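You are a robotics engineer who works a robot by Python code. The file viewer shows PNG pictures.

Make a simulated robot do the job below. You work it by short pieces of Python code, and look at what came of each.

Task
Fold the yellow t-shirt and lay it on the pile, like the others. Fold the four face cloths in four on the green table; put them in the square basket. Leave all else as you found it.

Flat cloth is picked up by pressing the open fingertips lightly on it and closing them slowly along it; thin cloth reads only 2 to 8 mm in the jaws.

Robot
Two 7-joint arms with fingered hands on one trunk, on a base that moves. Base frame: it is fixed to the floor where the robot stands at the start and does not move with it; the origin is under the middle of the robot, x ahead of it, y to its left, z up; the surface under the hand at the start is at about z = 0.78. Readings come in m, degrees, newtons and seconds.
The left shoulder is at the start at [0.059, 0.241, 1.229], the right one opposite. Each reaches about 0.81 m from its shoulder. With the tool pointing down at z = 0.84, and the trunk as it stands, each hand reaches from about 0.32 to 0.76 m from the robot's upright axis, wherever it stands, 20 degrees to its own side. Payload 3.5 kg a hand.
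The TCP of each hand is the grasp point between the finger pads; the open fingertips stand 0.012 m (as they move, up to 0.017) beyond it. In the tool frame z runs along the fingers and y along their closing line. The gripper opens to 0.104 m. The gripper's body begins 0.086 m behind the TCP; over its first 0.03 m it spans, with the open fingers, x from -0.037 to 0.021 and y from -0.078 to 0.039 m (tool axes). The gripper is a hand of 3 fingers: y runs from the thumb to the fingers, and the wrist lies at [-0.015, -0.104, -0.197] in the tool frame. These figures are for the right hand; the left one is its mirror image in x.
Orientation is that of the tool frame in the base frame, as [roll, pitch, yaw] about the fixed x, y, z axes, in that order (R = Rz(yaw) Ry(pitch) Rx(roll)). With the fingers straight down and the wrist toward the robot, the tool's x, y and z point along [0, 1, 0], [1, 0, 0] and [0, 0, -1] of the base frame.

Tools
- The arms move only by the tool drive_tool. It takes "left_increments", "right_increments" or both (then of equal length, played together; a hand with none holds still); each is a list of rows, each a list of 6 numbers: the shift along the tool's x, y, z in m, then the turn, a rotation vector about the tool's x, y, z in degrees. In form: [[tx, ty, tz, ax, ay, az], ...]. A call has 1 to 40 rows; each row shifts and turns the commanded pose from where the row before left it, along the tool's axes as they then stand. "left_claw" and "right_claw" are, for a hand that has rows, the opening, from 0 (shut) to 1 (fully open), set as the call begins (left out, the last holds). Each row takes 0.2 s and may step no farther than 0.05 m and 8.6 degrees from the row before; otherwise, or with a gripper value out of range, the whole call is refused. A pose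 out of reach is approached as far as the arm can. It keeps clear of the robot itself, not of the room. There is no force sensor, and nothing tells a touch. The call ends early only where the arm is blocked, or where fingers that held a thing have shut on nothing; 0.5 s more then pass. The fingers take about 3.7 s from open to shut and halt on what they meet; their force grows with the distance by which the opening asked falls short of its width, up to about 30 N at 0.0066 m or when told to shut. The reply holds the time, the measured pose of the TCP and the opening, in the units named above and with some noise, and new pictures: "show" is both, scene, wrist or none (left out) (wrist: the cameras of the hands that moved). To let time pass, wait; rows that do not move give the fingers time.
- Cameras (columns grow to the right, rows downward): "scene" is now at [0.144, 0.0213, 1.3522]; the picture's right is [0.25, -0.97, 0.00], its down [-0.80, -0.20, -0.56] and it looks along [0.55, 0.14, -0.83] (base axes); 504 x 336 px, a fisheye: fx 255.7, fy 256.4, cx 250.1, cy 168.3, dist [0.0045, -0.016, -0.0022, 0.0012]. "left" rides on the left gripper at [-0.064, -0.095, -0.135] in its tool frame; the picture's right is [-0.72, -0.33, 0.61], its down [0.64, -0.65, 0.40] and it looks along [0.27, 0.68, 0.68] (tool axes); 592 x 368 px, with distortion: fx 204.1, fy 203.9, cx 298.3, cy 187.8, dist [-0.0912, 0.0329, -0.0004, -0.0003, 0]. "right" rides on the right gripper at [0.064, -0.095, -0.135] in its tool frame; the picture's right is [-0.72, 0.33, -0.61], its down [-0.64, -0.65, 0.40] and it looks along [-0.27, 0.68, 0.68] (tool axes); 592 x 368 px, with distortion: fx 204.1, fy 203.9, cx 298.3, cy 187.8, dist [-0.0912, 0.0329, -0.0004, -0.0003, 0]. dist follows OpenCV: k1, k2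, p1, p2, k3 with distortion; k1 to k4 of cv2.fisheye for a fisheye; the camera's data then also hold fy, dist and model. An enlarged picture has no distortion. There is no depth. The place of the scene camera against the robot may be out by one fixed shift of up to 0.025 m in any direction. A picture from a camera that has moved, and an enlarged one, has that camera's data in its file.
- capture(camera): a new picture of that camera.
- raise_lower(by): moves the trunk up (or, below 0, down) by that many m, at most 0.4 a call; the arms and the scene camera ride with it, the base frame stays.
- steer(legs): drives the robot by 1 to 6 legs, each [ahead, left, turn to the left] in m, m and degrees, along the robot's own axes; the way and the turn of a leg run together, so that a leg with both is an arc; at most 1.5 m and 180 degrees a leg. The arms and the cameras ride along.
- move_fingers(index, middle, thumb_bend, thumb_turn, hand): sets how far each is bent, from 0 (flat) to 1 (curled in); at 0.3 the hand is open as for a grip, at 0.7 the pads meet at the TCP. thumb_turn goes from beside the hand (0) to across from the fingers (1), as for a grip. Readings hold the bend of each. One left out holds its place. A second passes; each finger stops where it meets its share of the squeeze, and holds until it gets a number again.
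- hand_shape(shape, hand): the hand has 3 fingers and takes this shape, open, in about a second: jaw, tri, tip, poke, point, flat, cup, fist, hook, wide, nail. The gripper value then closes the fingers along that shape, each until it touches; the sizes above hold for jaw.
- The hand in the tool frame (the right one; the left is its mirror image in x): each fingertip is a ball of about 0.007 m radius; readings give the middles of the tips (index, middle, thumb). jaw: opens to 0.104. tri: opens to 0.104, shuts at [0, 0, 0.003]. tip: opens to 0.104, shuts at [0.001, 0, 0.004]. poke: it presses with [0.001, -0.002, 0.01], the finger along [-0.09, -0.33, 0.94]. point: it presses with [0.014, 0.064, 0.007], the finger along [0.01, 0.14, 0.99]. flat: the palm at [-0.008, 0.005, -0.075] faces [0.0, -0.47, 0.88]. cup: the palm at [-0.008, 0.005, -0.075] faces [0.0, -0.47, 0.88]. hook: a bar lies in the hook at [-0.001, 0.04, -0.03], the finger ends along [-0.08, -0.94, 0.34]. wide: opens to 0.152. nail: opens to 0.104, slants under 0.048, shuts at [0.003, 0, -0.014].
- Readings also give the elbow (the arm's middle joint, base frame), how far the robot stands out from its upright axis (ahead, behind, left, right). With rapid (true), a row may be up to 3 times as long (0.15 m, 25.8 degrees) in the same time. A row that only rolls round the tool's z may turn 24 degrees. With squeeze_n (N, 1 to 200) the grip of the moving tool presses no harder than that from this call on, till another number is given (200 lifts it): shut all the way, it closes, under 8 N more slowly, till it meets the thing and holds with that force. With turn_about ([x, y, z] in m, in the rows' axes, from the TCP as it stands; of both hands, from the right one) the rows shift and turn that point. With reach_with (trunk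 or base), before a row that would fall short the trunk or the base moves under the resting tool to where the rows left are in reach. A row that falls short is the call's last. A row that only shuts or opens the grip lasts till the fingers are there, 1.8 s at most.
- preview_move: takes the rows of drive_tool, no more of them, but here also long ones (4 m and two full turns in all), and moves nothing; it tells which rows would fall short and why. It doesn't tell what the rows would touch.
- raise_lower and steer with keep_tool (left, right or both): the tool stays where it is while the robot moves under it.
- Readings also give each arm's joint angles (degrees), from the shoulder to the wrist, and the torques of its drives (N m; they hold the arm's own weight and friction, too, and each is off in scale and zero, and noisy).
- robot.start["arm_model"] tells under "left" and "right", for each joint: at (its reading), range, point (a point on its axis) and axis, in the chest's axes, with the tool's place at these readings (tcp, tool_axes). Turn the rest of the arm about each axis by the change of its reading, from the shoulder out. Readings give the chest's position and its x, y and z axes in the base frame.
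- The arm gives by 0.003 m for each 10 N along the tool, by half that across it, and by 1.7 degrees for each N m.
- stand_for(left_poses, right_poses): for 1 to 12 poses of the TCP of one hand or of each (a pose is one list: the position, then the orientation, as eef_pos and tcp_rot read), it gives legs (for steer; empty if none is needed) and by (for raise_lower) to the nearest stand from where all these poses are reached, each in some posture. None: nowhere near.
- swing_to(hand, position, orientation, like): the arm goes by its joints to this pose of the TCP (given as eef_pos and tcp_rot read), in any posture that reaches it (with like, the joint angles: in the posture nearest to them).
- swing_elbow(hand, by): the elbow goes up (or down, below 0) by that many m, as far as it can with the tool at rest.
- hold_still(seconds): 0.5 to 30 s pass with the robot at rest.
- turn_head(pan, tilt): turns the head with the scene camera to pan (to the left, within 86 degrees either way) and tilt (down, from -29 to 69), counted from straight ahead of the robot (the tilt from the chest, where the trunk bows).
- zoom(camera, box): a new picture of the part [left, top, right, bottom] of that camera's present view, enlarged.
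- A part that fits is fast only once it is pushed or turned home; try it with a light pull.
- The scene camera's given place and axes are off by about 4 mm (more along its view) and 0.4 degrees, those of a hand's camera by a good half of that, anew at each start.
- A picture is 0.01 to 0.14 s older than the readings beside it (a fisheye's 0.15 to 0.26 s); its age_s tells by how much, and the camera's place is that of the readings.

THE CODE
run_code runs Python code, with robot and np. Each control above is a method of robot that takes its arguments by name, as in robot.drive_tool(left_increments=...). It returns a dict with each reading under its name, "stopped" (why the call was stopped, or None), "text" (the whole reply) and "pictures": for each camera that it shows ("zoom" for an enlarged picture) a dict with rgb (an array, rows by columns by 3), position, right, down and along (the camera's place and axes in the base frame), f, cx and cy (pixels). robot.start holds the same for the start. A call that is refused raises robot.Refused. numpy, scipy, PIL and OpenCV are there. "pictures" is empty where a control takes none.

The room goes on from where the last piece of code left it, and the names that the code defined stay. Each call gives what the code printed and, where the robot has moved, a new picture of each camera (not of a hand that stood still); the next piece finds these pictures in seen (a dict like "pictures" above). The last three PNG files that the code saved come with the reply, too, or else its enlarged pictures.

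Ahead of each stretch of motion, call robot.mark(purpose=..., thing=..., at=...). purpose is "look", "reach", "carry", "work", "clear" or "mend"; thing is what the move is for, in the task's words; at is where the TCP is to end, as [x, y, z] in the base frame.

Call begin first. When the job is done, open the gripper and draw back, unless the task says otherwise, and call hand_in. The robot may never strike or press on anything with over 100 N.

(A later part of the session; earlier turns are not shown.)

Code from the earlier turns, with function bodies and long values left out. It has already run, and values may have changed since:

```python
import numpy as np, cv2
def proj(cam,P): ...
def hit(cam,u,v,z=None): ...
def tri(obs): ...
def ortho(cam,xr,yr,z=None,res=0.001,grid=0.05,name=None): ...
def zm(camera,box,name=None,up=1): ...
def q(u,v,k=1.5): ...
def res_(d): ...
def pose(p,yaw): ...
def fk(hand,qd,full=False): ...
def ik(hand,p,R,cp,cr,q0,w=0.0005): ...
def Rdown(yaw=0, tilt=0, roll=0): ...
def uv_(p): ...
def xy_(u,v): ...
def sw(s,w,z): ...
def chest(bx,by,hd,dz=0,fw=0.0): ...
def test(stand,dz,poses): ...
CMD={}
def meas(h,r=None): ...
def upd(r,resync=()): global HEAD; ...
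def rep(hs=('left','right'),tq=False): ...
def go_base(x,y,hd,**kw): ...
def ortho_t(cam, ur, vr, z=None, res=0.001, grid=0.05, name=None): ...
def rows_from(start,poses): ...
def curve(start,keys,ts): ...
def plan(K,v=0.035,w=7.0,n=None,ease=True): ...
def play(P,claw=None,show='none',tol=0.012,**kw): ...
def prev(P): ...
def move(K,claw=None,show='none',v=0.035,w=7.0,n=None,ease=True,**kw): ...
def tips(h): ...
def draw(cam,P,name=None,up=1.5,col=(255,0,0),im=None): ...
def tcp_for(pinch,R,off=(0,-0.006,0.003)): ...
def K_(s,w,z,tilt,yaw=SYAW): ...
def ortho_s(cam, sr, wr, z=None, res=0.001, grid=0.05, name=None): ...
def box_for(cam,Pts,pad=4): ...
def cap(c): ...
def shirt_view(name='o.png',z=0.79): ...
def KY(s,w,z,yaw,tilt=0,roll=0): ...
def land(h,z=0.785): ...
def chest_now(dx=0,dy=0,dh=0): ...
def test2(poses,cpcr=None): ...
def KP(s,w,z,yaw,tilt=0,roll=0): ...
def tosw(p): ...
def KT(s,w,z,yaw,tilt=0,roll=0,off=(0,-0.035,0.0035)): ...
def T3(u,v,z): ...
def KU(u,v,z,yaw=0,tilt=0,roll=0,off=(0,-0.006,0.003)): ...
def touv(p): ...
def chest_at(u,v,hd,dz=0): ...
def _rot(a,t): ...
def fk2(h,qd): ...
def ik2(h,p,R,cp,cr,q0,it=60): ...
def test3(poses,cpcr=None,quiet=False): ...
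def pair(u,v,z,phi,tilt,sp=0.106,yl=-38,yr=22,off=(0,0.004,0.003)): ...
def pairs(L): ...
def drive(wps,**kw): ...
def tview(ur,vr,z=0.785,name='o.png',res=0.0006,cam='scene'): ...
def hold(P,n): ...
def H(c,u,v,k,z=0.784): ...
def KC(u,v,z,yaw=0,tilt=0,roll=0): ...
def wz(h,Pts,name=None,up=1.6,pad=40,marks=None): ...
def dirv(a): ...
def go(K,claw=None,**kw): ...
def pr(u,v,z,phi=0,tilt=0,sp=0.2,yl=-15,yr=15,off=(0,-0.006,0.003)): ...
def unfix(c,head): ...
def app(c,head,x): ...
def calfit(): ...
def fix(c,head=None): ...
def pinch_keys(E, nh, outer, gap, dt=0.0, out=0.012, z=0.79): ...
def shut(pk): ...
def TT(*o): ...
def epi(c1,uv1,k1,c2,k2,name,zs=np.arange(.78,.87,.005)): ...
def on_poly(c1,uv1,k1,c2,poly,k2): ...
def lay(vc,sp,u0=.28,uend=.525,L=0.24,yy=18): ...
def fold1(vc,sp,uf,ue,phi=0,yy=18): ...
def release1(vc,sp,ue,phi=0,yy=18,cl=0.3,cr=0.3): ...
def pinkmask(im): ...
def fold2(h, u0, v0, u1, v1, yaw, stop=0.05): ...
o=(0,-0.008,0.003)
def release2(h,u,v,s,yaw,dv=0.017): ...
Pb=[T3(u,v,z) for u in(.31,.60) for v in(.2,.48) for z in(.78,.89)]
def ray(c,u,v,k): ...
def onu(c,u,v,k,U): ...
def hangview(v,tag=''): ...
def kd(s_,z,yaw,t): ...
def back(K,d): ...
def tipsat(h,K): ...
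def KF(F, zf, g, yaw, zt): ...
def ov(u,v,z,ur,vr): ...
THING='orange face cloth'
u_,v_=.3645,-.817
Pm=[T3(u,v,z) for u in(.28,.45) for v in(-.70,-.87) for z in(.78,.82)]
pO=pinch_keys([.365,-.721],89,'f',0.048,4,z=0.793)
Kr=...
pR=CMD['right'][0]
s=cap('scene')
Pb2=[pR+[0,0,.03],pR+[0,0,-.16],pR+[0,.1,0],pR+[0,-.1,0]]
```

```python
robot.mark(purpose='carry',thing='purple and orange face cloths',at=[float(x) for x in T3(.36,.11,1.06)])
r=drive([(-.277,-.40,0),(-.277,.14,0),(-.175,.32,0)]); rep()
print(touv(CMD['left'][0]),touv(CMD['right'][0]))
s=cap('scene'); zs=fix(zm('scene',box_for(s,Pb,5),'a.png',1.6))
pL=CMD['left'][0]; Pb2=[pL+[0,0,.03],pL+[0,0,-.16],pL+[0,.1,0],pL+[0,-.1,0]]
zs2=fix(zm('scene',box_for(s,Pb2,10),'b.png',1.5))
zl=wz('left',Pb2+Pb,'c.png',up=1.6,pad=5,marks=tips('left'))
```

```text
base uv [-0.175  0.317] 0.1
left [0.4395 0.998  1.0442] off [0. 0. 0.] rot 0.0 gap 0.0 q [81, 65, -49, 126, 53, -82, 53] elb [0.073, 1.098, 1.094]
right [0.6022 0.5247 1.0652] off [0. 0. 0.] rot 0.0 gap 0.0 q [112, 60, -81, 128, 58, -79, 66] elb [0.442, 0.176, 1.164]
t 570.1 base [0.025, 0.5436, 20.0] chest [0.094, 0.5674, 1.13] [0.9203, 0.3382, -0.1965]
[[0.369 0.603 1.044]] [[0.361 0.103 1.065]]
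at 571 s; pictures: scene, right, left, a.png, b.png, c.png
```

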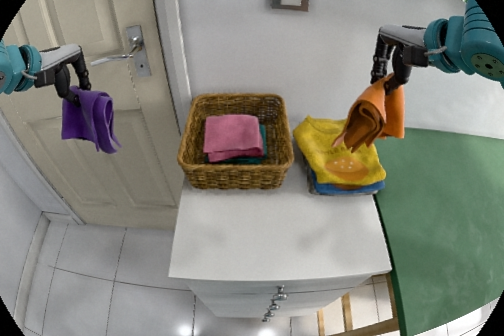

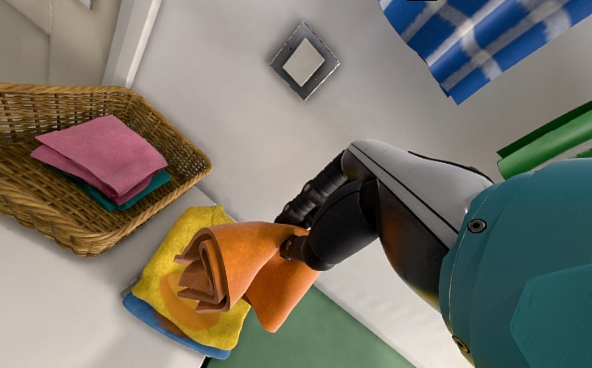

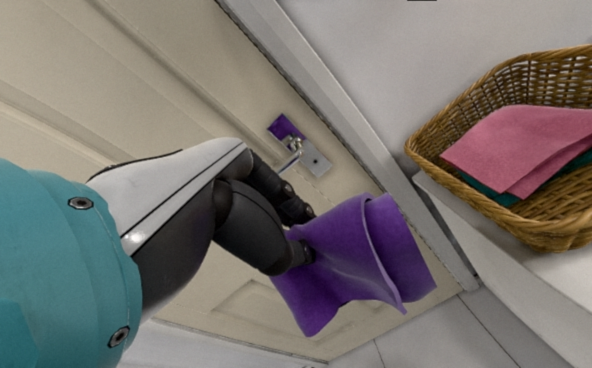

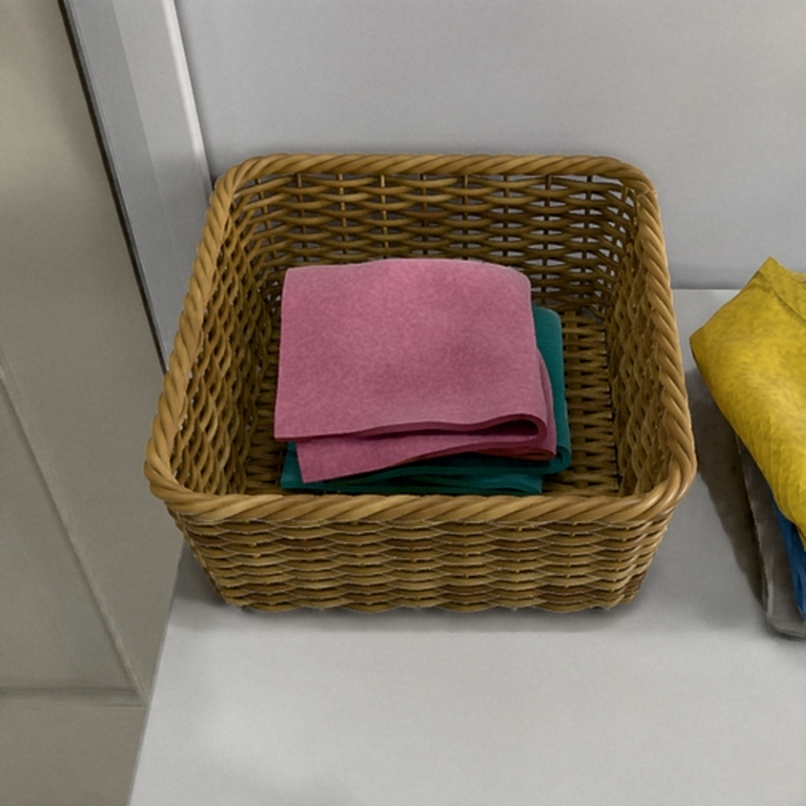

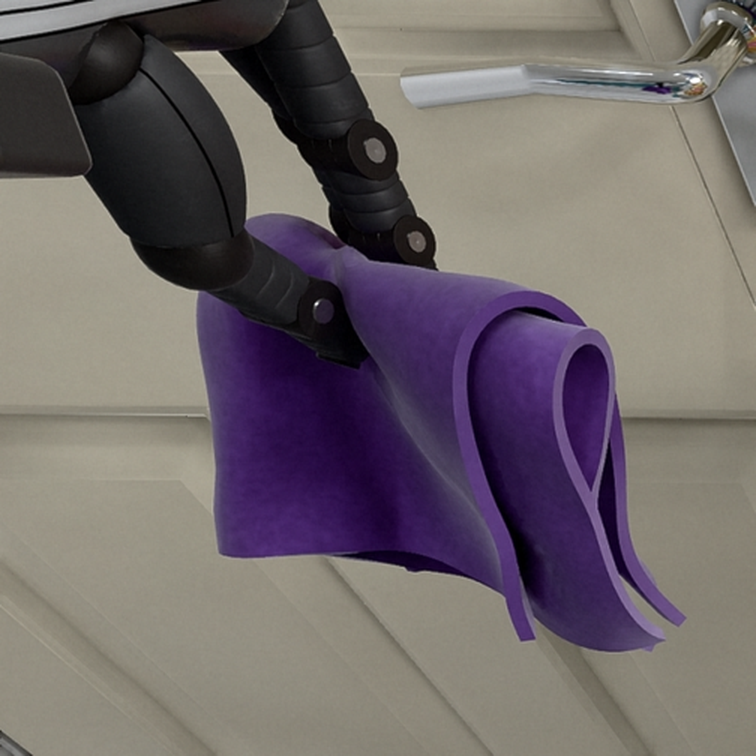

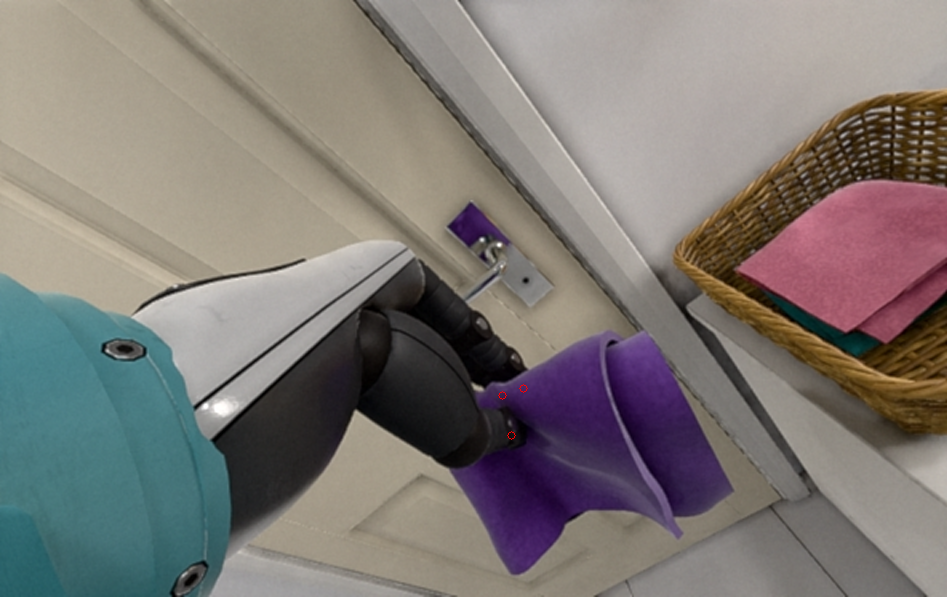

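```python
print('pinch',touv(CMD['left'][0]+CMD['left'][1]@np.array(o)))
print('near R',TT((zs2,527,640,1.5),(zl,680,537,1.6)),'mid R',TT((zs2,660,641,1.5),(zl,732,490,1.6)),'top R',TT((zs2,585,330,1.5),(zl,645,333,1.6)),'L',TT((zs2,222,554,1.5),(zl,514,573,1.6)))
print('pink',TT((zs,287,269,1.6),(zl,735,270,1.6)),TT((zs,275,438,1.6),(zl,847,333,1.6)),TT((zs,303,481,1.6),(zl,886,343,1.6)))
zr=wz('right',Pb,'c.png',up=1.5,pad=5,marks=[T3(.46,.34,.84)])
```

```text
pinch [[0.362 0.603 1.039]]
near R (array([0.31 , 0.586, 0.954]), array([0.8, 0.8])) mid R (array([0.321, 0.553, 0.942]), array([0.5, 0.5])) top R (array([0.339, 0.535, 1.048]), array([0.5, 0.5])) L (array([0.323, 0.673, 0.978]), array([1.5, 1.5]))
pink (array([0.524, 0.418, 0.852]), array([0.6, 0.6])) (array([0.419, 0.414, 0.833]), array([0.1, 0.1])) (array([0.405, 0.401, 0.817]), array([0.1, 0.1]))
at 572 s; pictures: c.png
```

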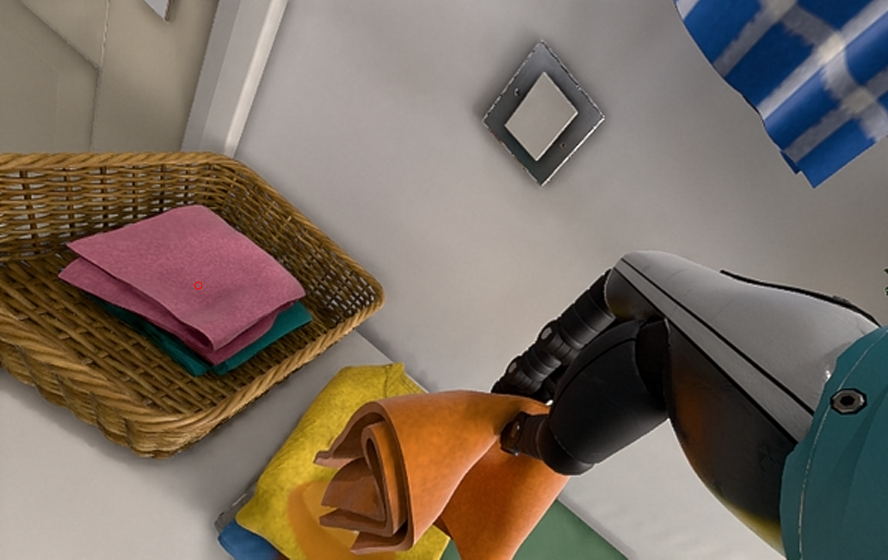

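```python
THING='purple face cloth'
robot.mark(purpose='carry',thing=THING,at=[float(x) for x in T3(.507,.345,.87)])
go({'left':[KU(.39,.48,1.04,4,16,-3,off=o),KU(.428,.365,1.015,8,15,-6,off=o),KU(.44,.347,.975,8,14,-7,off=o),KU(.443,.347,.94,8,14,-7,off=o)]},v=0.026); rep(('left',))
s=cap('scene'); zs=fix(zm('scene',box_for(s,Pb,5),'a.png',1.6))
zl=wz('left',Pb,'b.png',up=1.2,pad=5,marks=[T3(.46,.34,.84)])
zr=wz('right',Pb+[T3(.44,.35,.97)],'c.png',up=1.3,pad=5,marks=[T3(.46,.34,.84)])
```

```text
left [0.6022 0.7857 0.9448] off [-0.2 -0.2 -0. ] rot 0.1 gap 0.0 q [82, 16, -70, 97, 23, -90, 78] elb [0.276, 0.952, 1.038]
t 575.6 base [0.0251, 0.5441, 20.0] chest [0.094, 0.5675, 1.1303] [0.9204, 0.3382, -0.1961]
at 576 s; pictures: scene, left, a.png, b.png, c.png
```

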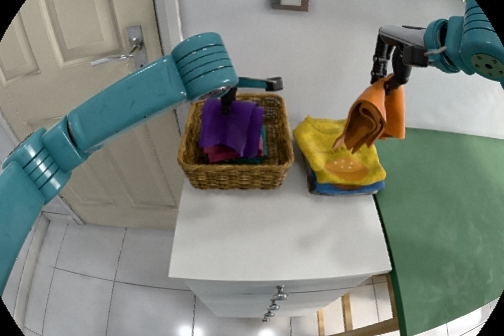

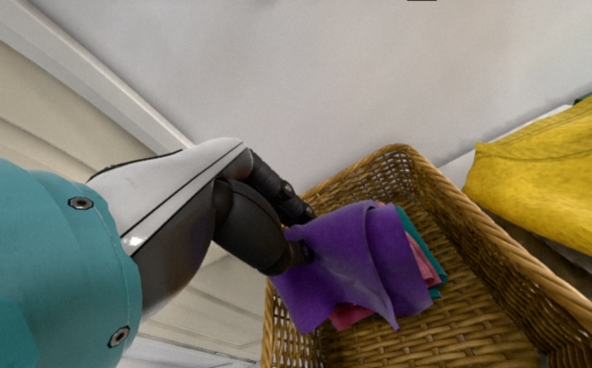

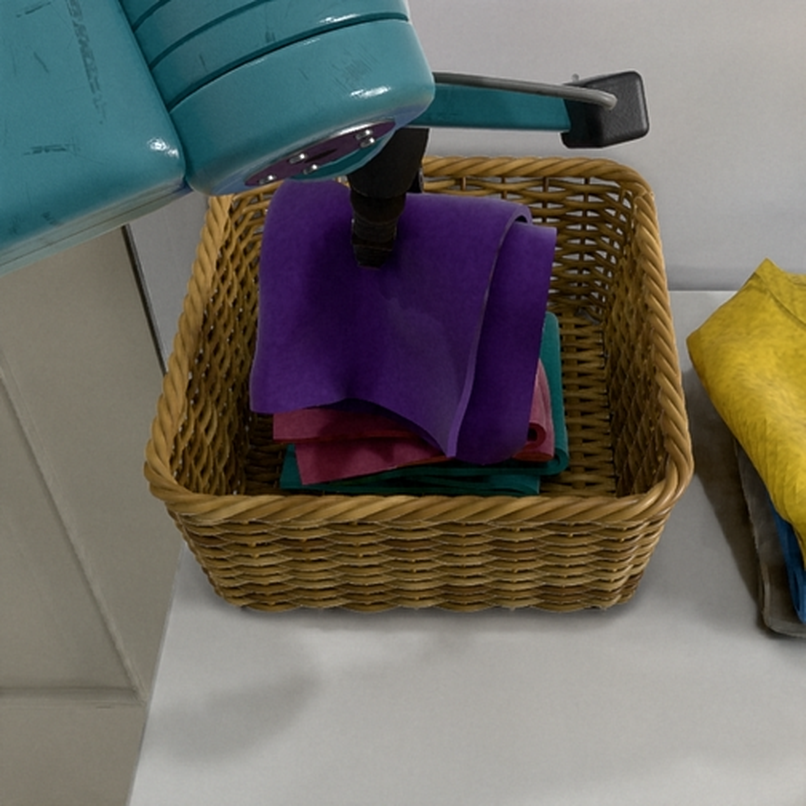

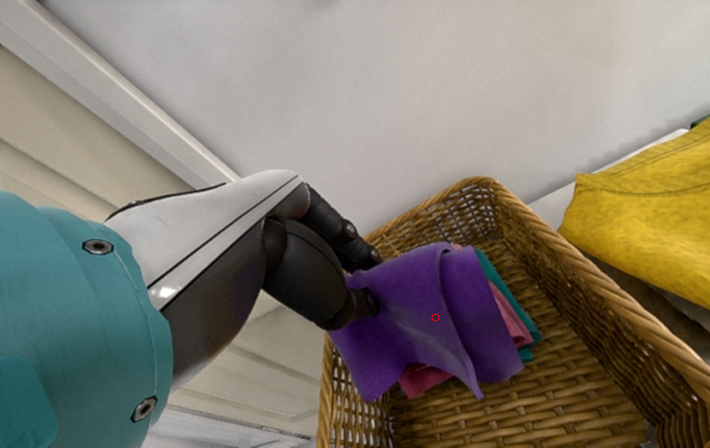

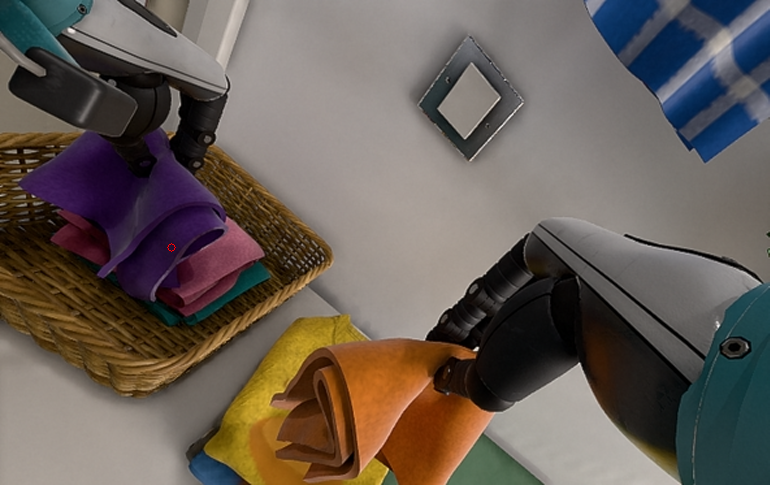

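```python
go({'left':[KU(.455,.347,.927,8,14,-6,off=o),KU(.485,.346,.895,9,10,-3,off=o),KU(.503,.345,.874,10,6,-1,off=o),KU(.508,.345,.865,12,4,0,off=o)]},v=0.015); rep(('left',))
s=cap('scene'); zs=fix(zm('scene',box_for(s,Pb,5),'a.png',1.6))
zl=wz('left',Pb,'b.png',up=1.2,pad=5,marks=[T3(.46,.34,.84)])
zr=wz('right',Pb+[T3(.44,.35,.97)],'c.png',up=1.3,pad=5,marks=[T3(.46,.34,.84)])
```

```text
left [0.6642 0.8065 0.8691] off [-0.6  0.1  0.5] rot 0.1 gap 0.0 q [84, 2, -72, 59, 28, -78, 67] elb [0.308, 0.885, 1.044]
t 577.8 base [0.0251, 0.5441, 20.0] chest [0.0939, 0.5673, 1.1307] [0.9205, 0.3383, -0.1956]
at 578 s; pictures: scene, left, a.png, b.png, c.png
```

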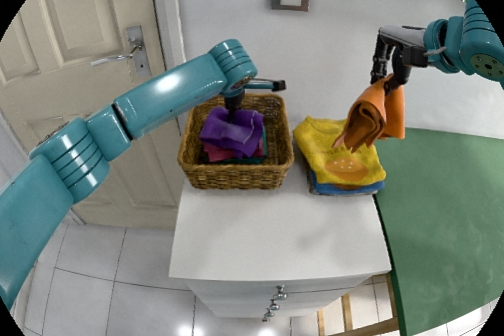

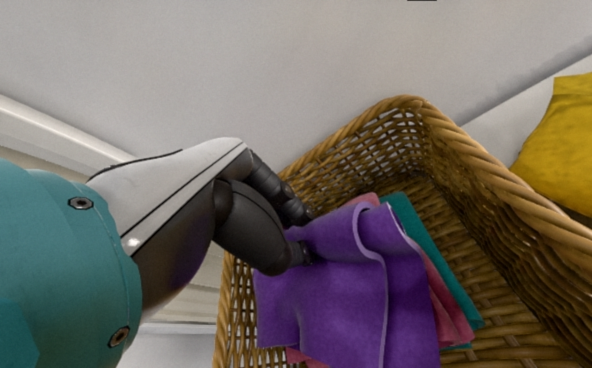

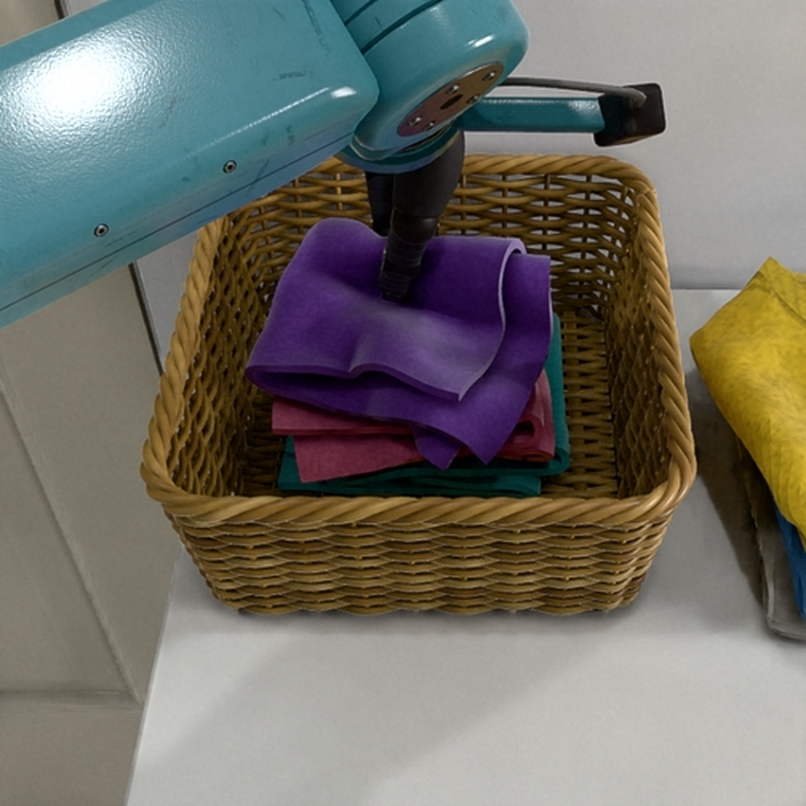

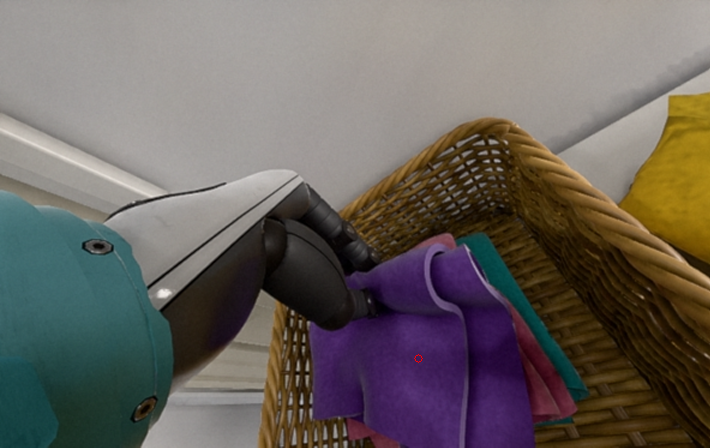

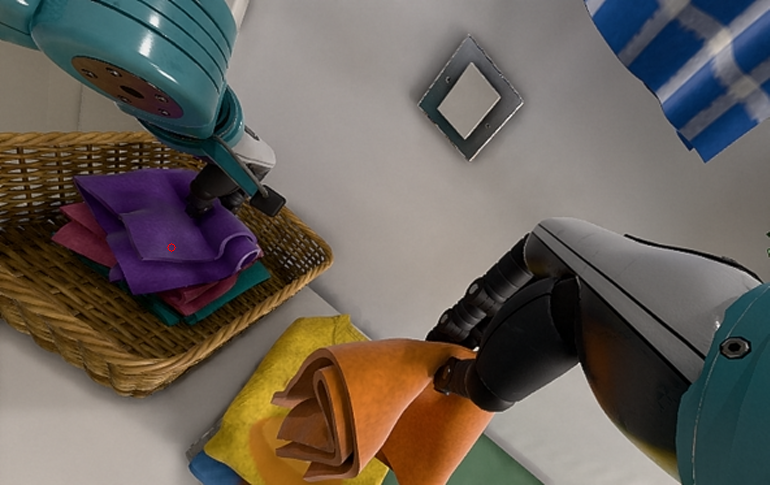

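```python
go({'left':[KU(.511,.339,.864,25,4,0,off=o)]},v=0.012,w=5,ease=False)
robot.mark(purpose='clear',thing=THING,at=[float(x) for x in T3(.51,.34,.895)])
go({'left':[KU(.511,.339,.864,25,4,0,off=o),KU(.511,.339,.866,25,4,0,off=o),KU(.510,.339,.892,24,6,0,off=o)]},n=11,ease=False,claw={'left':0.48}); rep(('left',))
s=cap('scene'); zs=fix(zm('scene',box_for(s,Pb,5),'a.png',1.6))
zl=wz('left',Pb,'b.png',up=1.2,pad=5,marks=[T3(.46,.34,.84)])
zr=wz('right',Pb+[T3(.44,.35,.97)],'c.png',up=1.3,pad=5,marks=[T3(.46,.34,.84)])
```

```text
left [0.6674 0.8021 0.8959] off [-0.3 -0.6  0.1] rot 0.2 gap 0.0498 q [94, -3, -85, 53, 38, -82, 82] elb [0.323, 0.862, 1.088]
t 581.4 base [0.0293, 0.54, 20.3] chest [0.0941, 0.5674, 1.13] [0.9204, 0.3382, -0.1963]
at 582 s; pictures: scene, left, a.png, b.png, c.png
```

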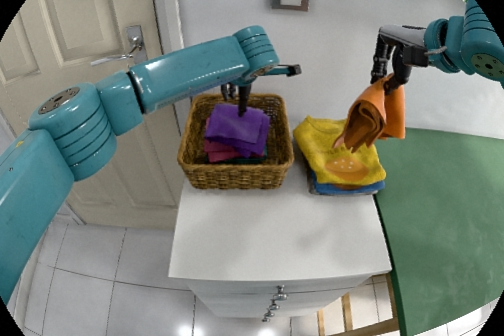

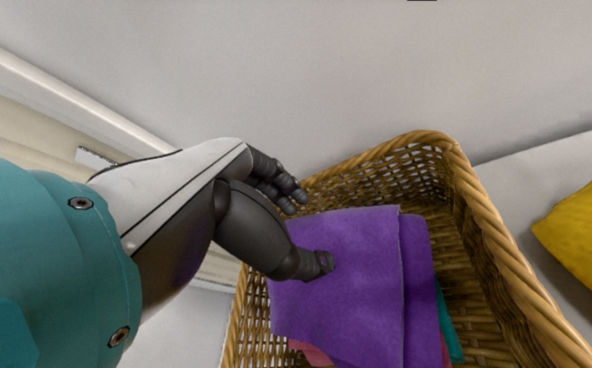

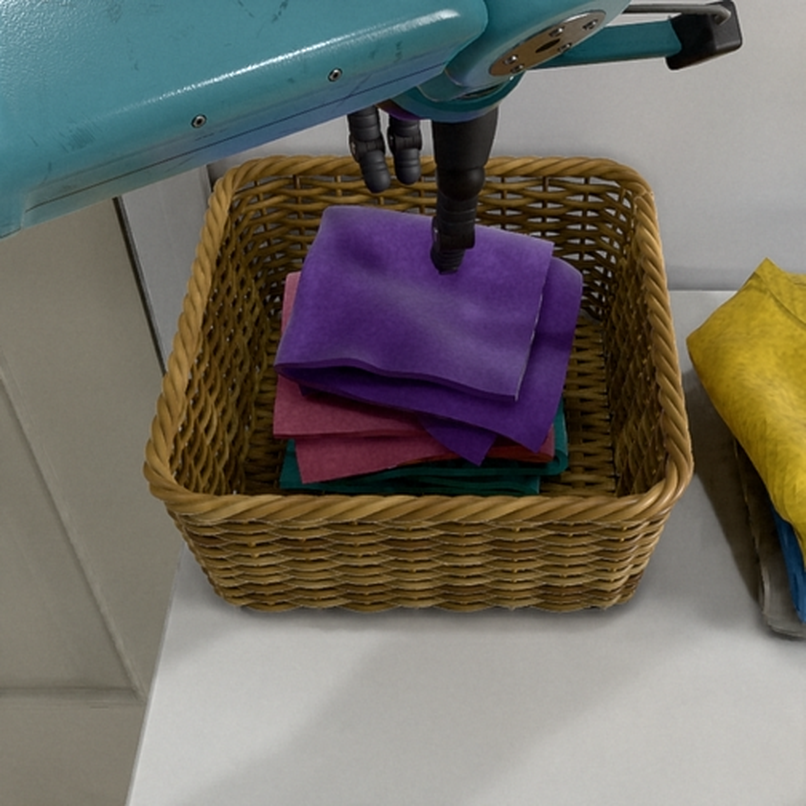

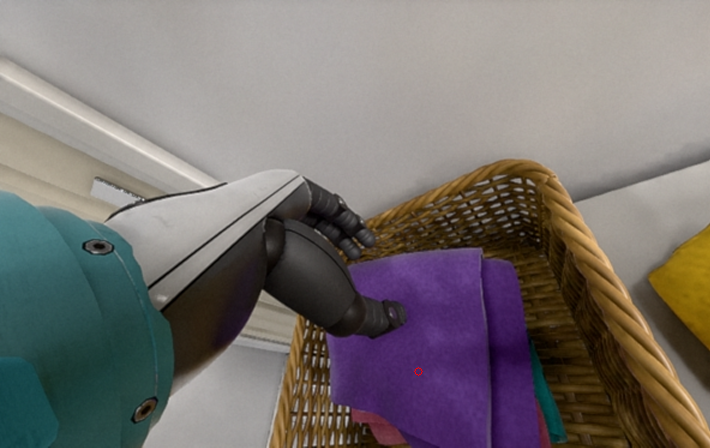

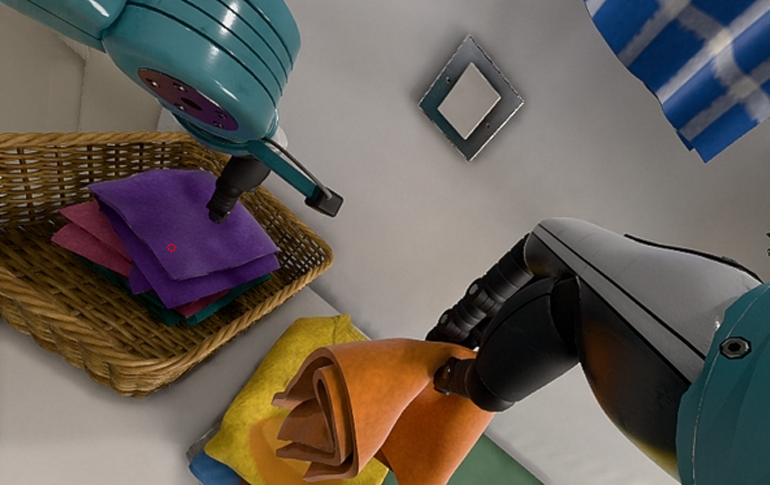

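```python
print('C',TT((zs,517,400,1.6),(zr,174,279,1.3)),'B',TT((zs,538,453,1.6),(zr,168,309,1.3)),'D',TT((zs,480,465,1.6),(zr,134,294,1.3)))
print('near L',TT((zs,276,364,1.6),(zr,89,186,1.3)),'far R',TT((zs,554,242,1.6),(zr,279,250,1.3)),'far L',TT((zs,326,208,1.6),(zr,158,170,1.3)))
pR=CMD['right'][0]; Pb2=[pR+[0,0,.03],pR+[0,0,-.16],pR+[0,.1,0],pR+[0,-.1,0]]
zs2=fix(zm('scene',box_for(s,Pb2,10),'a.png',1.5))
zr2=wz('right',Pb2,'c.png',up=1.2,pad=10,marks=tips('right'))
print('pinch',touv(CMD['right'][0]+CMD['right'][1]@np.array(o)))
print(TT((zs2,90,598,1.5),(zr2,126,286,1.2)),TT((zs2,172,620,1.5),(zr2,129,360,1.2)),TT((zs2,248,597,1.5),(zr2,168,395,1.2)),TT((zs2,430,550,1.5),(zr2,328,441,1.2)),TT((zs2,215,398,1.5),(zr2,198,210,1.2)),TT((zs2,328,505,1.5),(zr2,240,390,1.2)))
```

```text
C (array([0.421, 0.297, 0.86 ]), array([1.1, 1.1])) B (array([0.412, 0.286, 0.832]), array([0., 0.])) D (array([0.406, 0.314, 0.829]), array([0., 0.]))
near L (array([0.445, 0.413, 0.857]), array([0.2, 0.2])) far R (array([0.53 , 0.276, 0.867]), array([0.4, 0.4])) far L (array([0.47 , 0.381, 0.918]), array([10., 10.]))
pinch [[0.354 0.103 1.06 ]]
(array([0.358, 0.152, 0.918]), array([0.4, 0.4])) (array([0.322, 0.129, 0.941]), array([0.5, 0.5])) (array([0.307, 0.111, 0.97 ]), array([0.8, 0.8])) (array([0.318, 0.042, 0.988]), array([2.8, 2.8])) (array([0.315, 0.155, 1.059]), array([0.5, 0.5])) (array([0.298, 0.106, 1.027]), array([0.6, 0.6]))
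at 582 s; pictures: a.png, c.png
```

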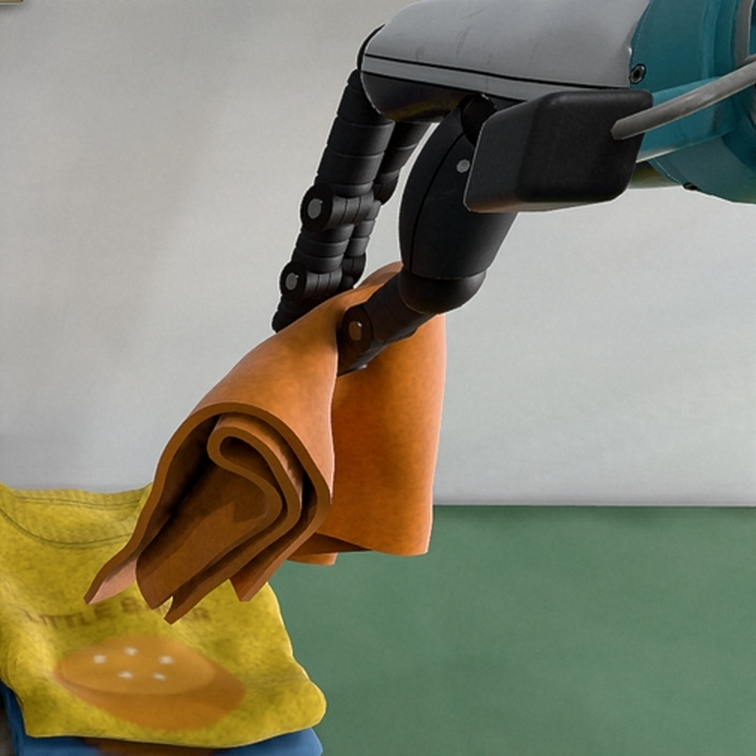

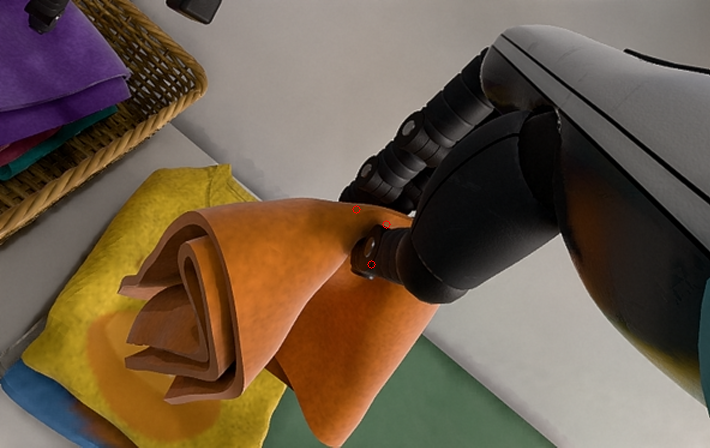

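```python
THING='orange face cloth'
robot.mark(purpose='carry',thing=THING,at=[float(x) for x in T3(.507,.342,.89)])
K={'left':[KC(.49,.375,.955,16,9),KC(.42,.52,1.0,2,14),KC(.35,.61,1.0,-8,16),KC(.335,.62,1.0,-10,16)],
   'right':[KU(.36,.125,1.06,2,16,off=o),KU(.385,.235,1.058,-8,17,off=o),KU(.405,.345,1.04,-18,18,2,off=o),KU(.41,.362,1.005,-20,18,4,off=o)]}
go(K,v=0.03); rep()
Pb3=Pb+[T3(.41,.36,1.03)]
s=cap('scene'); zs=fix(zm('scene',box_for(s,Pb3,5),'a.png',1.6))
zl=wz('left',Pb3,'b.png',up=1.2,pad=5,marks=[T3(.46,.34,.865)])
zr=wz('right',Pb3,'c.png',up=1.3,pad=5,marks=[T3(.46,.34,.865)])
```

```text
left [0.4017 1.0014 1.0005] off [-0.3 -0.6  0.5] rot 0.4 gap 0.0498 q [94, 82, -74, 132, 57, -57, 48] elb [-0.009, 1.101, 1.125]
right [0.5668 0.7852 1.0106] off [-0.2  0.6  0.3] rot 0.2 gap 0.0 q [108, -1, -90, 86, 42, -102, 103] elb [0.464, 0.485, 1.161]
t 585.0 base [0.0293, 0.54, 20.3] chest [0.0938, 0.5675, 1.1305] [0.9205, 0.3382, -0.1958]
at 585 s; pictures: scene, right, left, a.png, b.png, c.png
```

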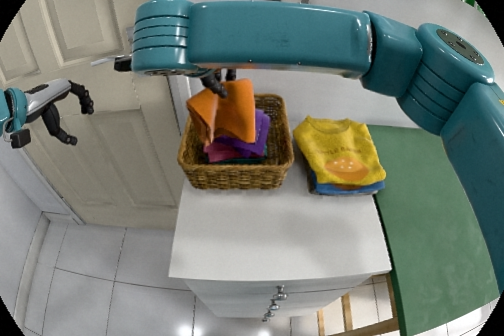

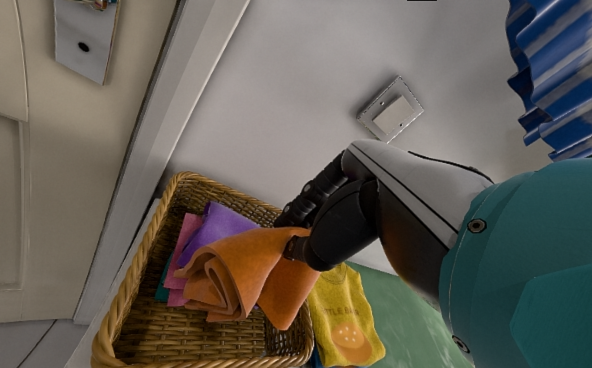

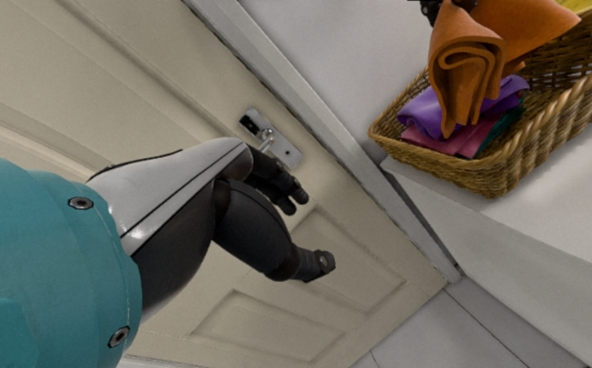

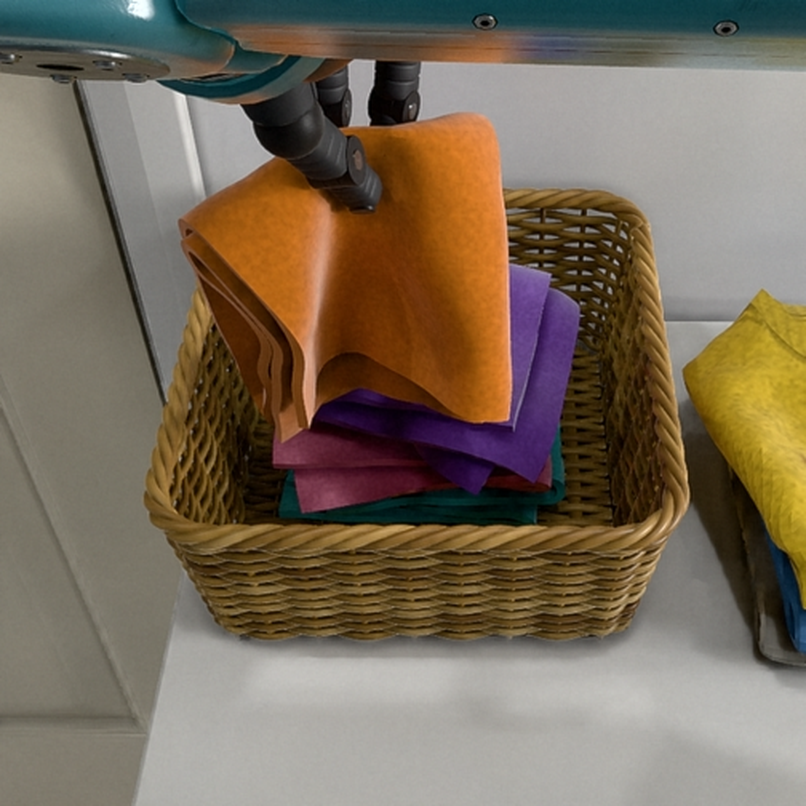

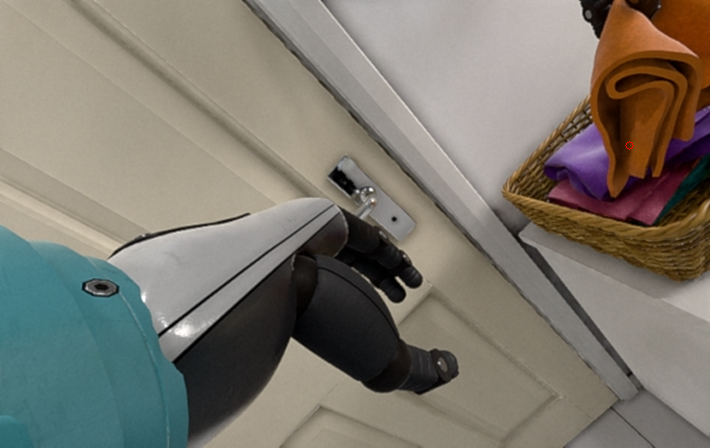

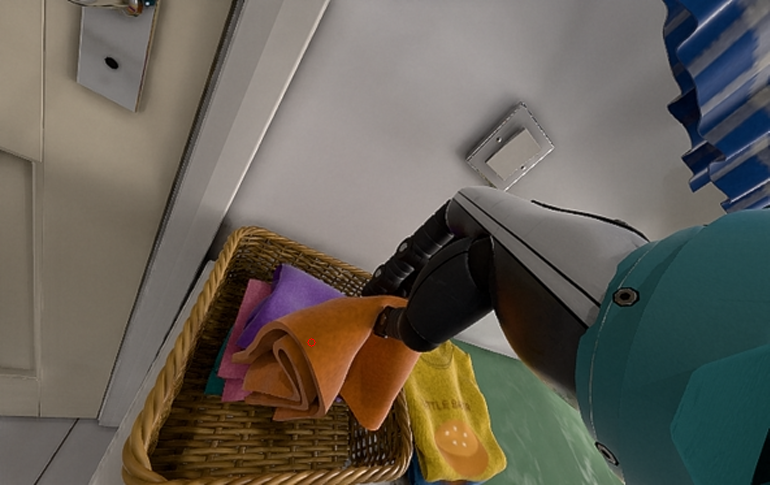

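```python
go({'right':[KU(.418,.359,.975,-20,11,4,off=o),KU(.45,.352,.944,-19,9,3,off=o),KU(.487,.345,.911,-18,7,1,off=o),KU(.507,.342,.888,-17,4,0,off=o)]},v=0.015); rep(('right',))
s=cap('scene'); zs=fix(zm('scene',box_for(s,Pb,5),'a.png',1.6))
zl=wz('left',Pb3,'b.png',up=1.2,pad=5,marks=[T3(.46,.34,.865)])
zr=wz('right',Pb,'c.png',up=1.3,pad=5,marks=[T3(.46,.34,.865)])
```

```text
right [0.6667 0.8    0.8918] off [0.6 0.5 0.2] rot 0.2 gap 0.0 q [96, -9, -90, 44, 46, -75, 78] elb [0.443, 0.521, 1.1]
t 588.3 base [0.0293, 0.54, 20.3] chest [0.094, 0.5676, 1.13] [0.9204, 0.3382, -0.1963]
at 588 s; pictures: scene, right, a.png, b.png, c.png
```

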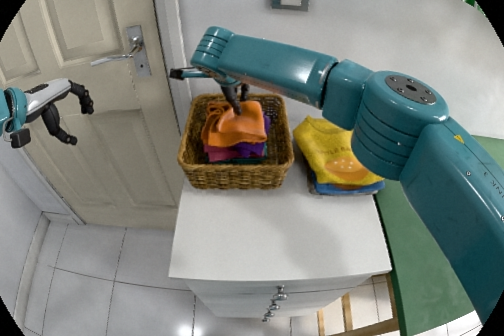

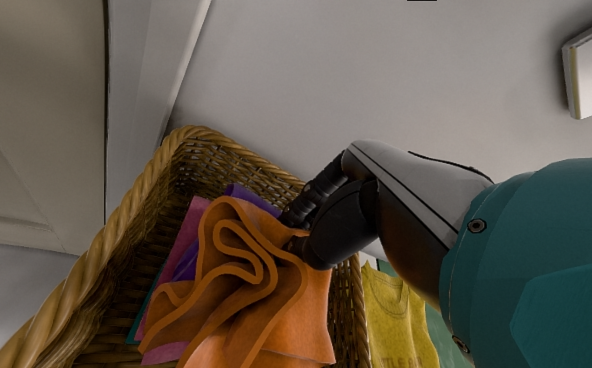

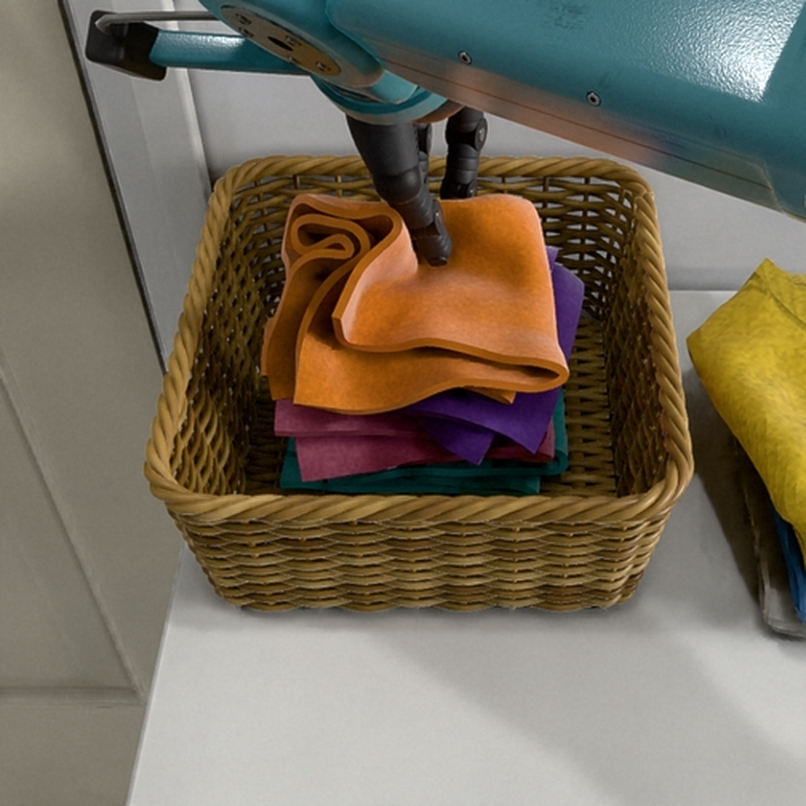

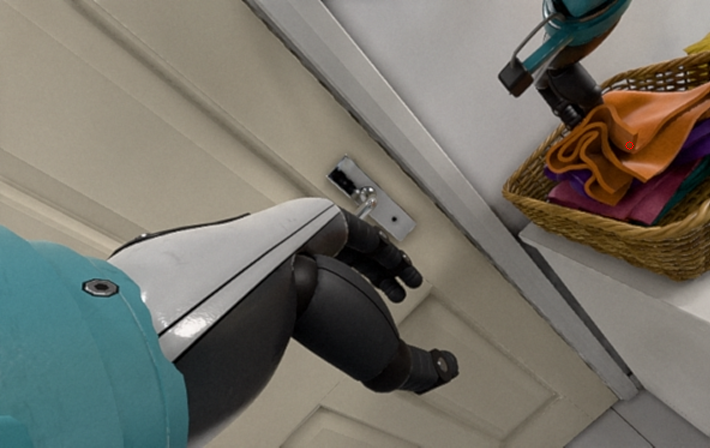

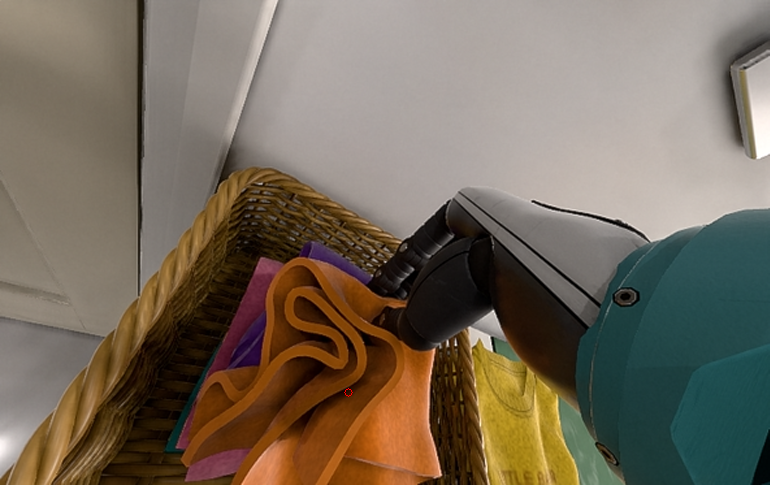

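```python
go({'right':[KU(.511,.337,.887,-33,4,0,off=o)]},v=0.012,w=5,ease=False)
robot.mark(purpose='clear',thing=THING,at=[float(x) for x in T3(.51,.34,.895)])
go({'right':[KU(.511,.337,.887,-33,4,0,off=o),KU(.510,.338,.890,-33,4,0,off=o)]},n=9,ease=False,claw={'right':0.48}); rep(('right',))
s=cap('scene'); zs=fix(zm('scene',box_for(s,Pb,5),'a.png',1.6))
zl=wz('left',Pb3,'b.png',up=1.2,pad=5,marks=[T3(.46,.34,.865)])
zr=wz('right',Pb,'c.png',up=1.3,pad=5,marks=[T3(.46,.34,.865)])
```

```text
right [0.6707 0.7945 0.8936] off [ 0.6 -0.1  0. ] rot 0.3 gap 0.049 q [96, -24, -89, 17, 45, -77, 80] elb [0.392, 0.578, 1.103]
t 592.5 base [0.0293, 0.54, 20.3] chest [0.094, 0.5675, 1.13] [0.9204, 0.3382, -0.1963]
at 592 s; pictures: scene, right, a.png, b.png, c.png
```

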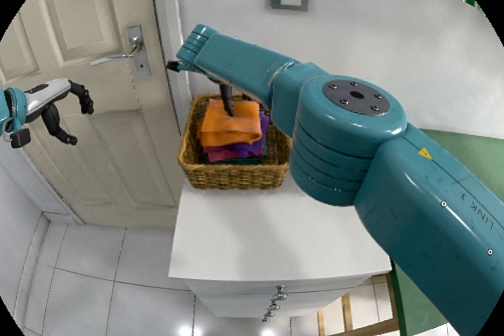

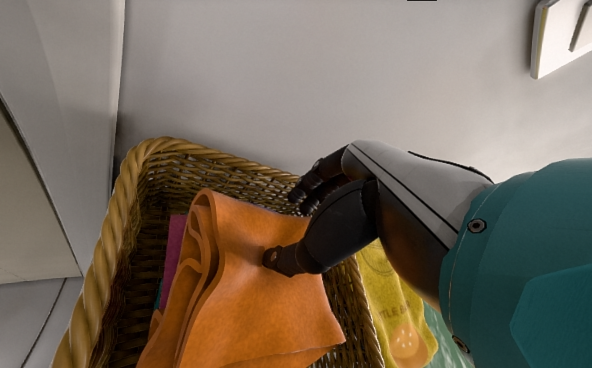

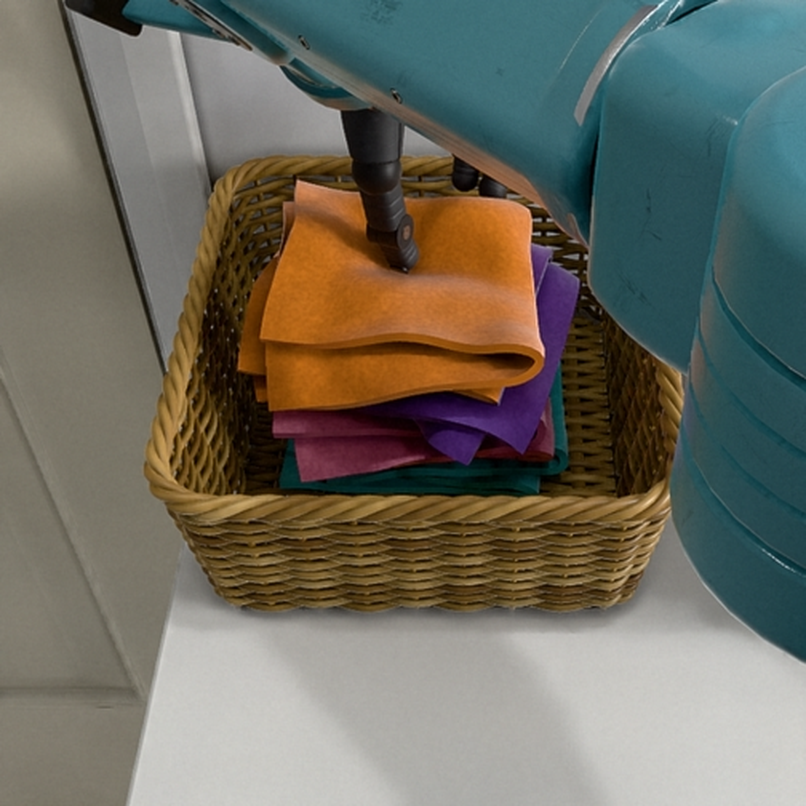

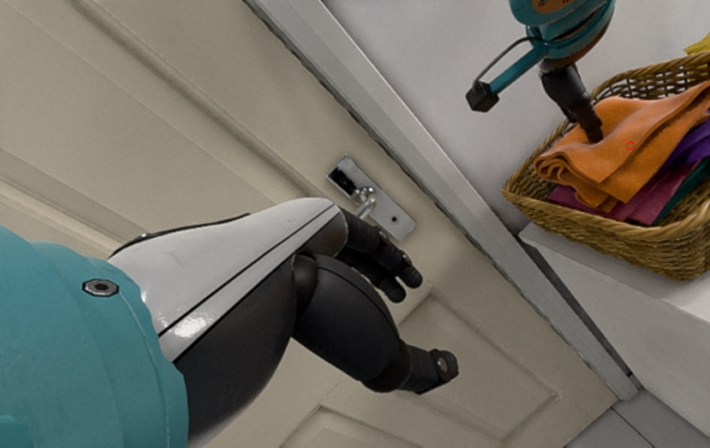

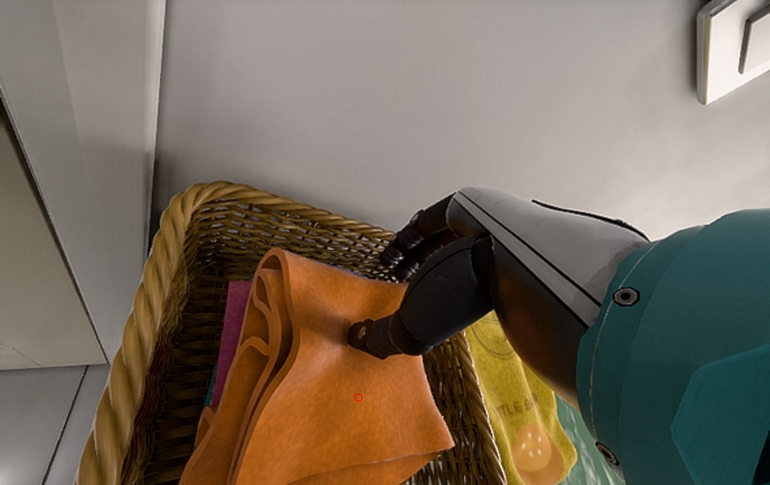

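```python
print('far L top',TT((zs,297,181,1.6),(zr,272,249,1.3)),TT((zs,297,181,1.6),(zl,536,166,1.2)))
print('near R top',TT((zs,543,348,1.6),(zr,454,446,1.3)))
print('near L top',TT((zs,261,338,1.6),(zl,618,190,1.2)),'near L 2',TT((zs,269,409,1.6),(zl,627,203,1.2)))
print('rim far L',TT((zs,235,165,1.6),(zr,205,186,1.3)),'rim near L',TT((zs,160,480,1.6),(zl,668,240,1.2)))
print(touv(tips('right')))
zl2=zm('left',[400,20,592,200],'b.png',1.6)
```

```text
far L top (array([0.536, 0.408, 0.898]), array([0.1, 0.1])) (array([0.528, 0.407, 0.899]), array([3.9, 3.9]))
near R top (array([0.423, 0.286, 0.889]), array([0.1, 0.1]))
near L top (array([0.415, 0.413, 0.888]), array([9.5, 9.5])) near L 2 (array([0.409, 0.412, 0.861]), array([1.3, 1.3]))
rim far L (array([0.573, 0.444, 0.884]), array([3.3, 3.3])) rim near L (array([0.344, 0.447, 0.879]), array([5.1, 5.1]))
[[0.548 0.321 0.892]
 [0.539 0.308 0.892]
 [0.491 0.35  0.887]]
at 592 s; pictures: b.png
```

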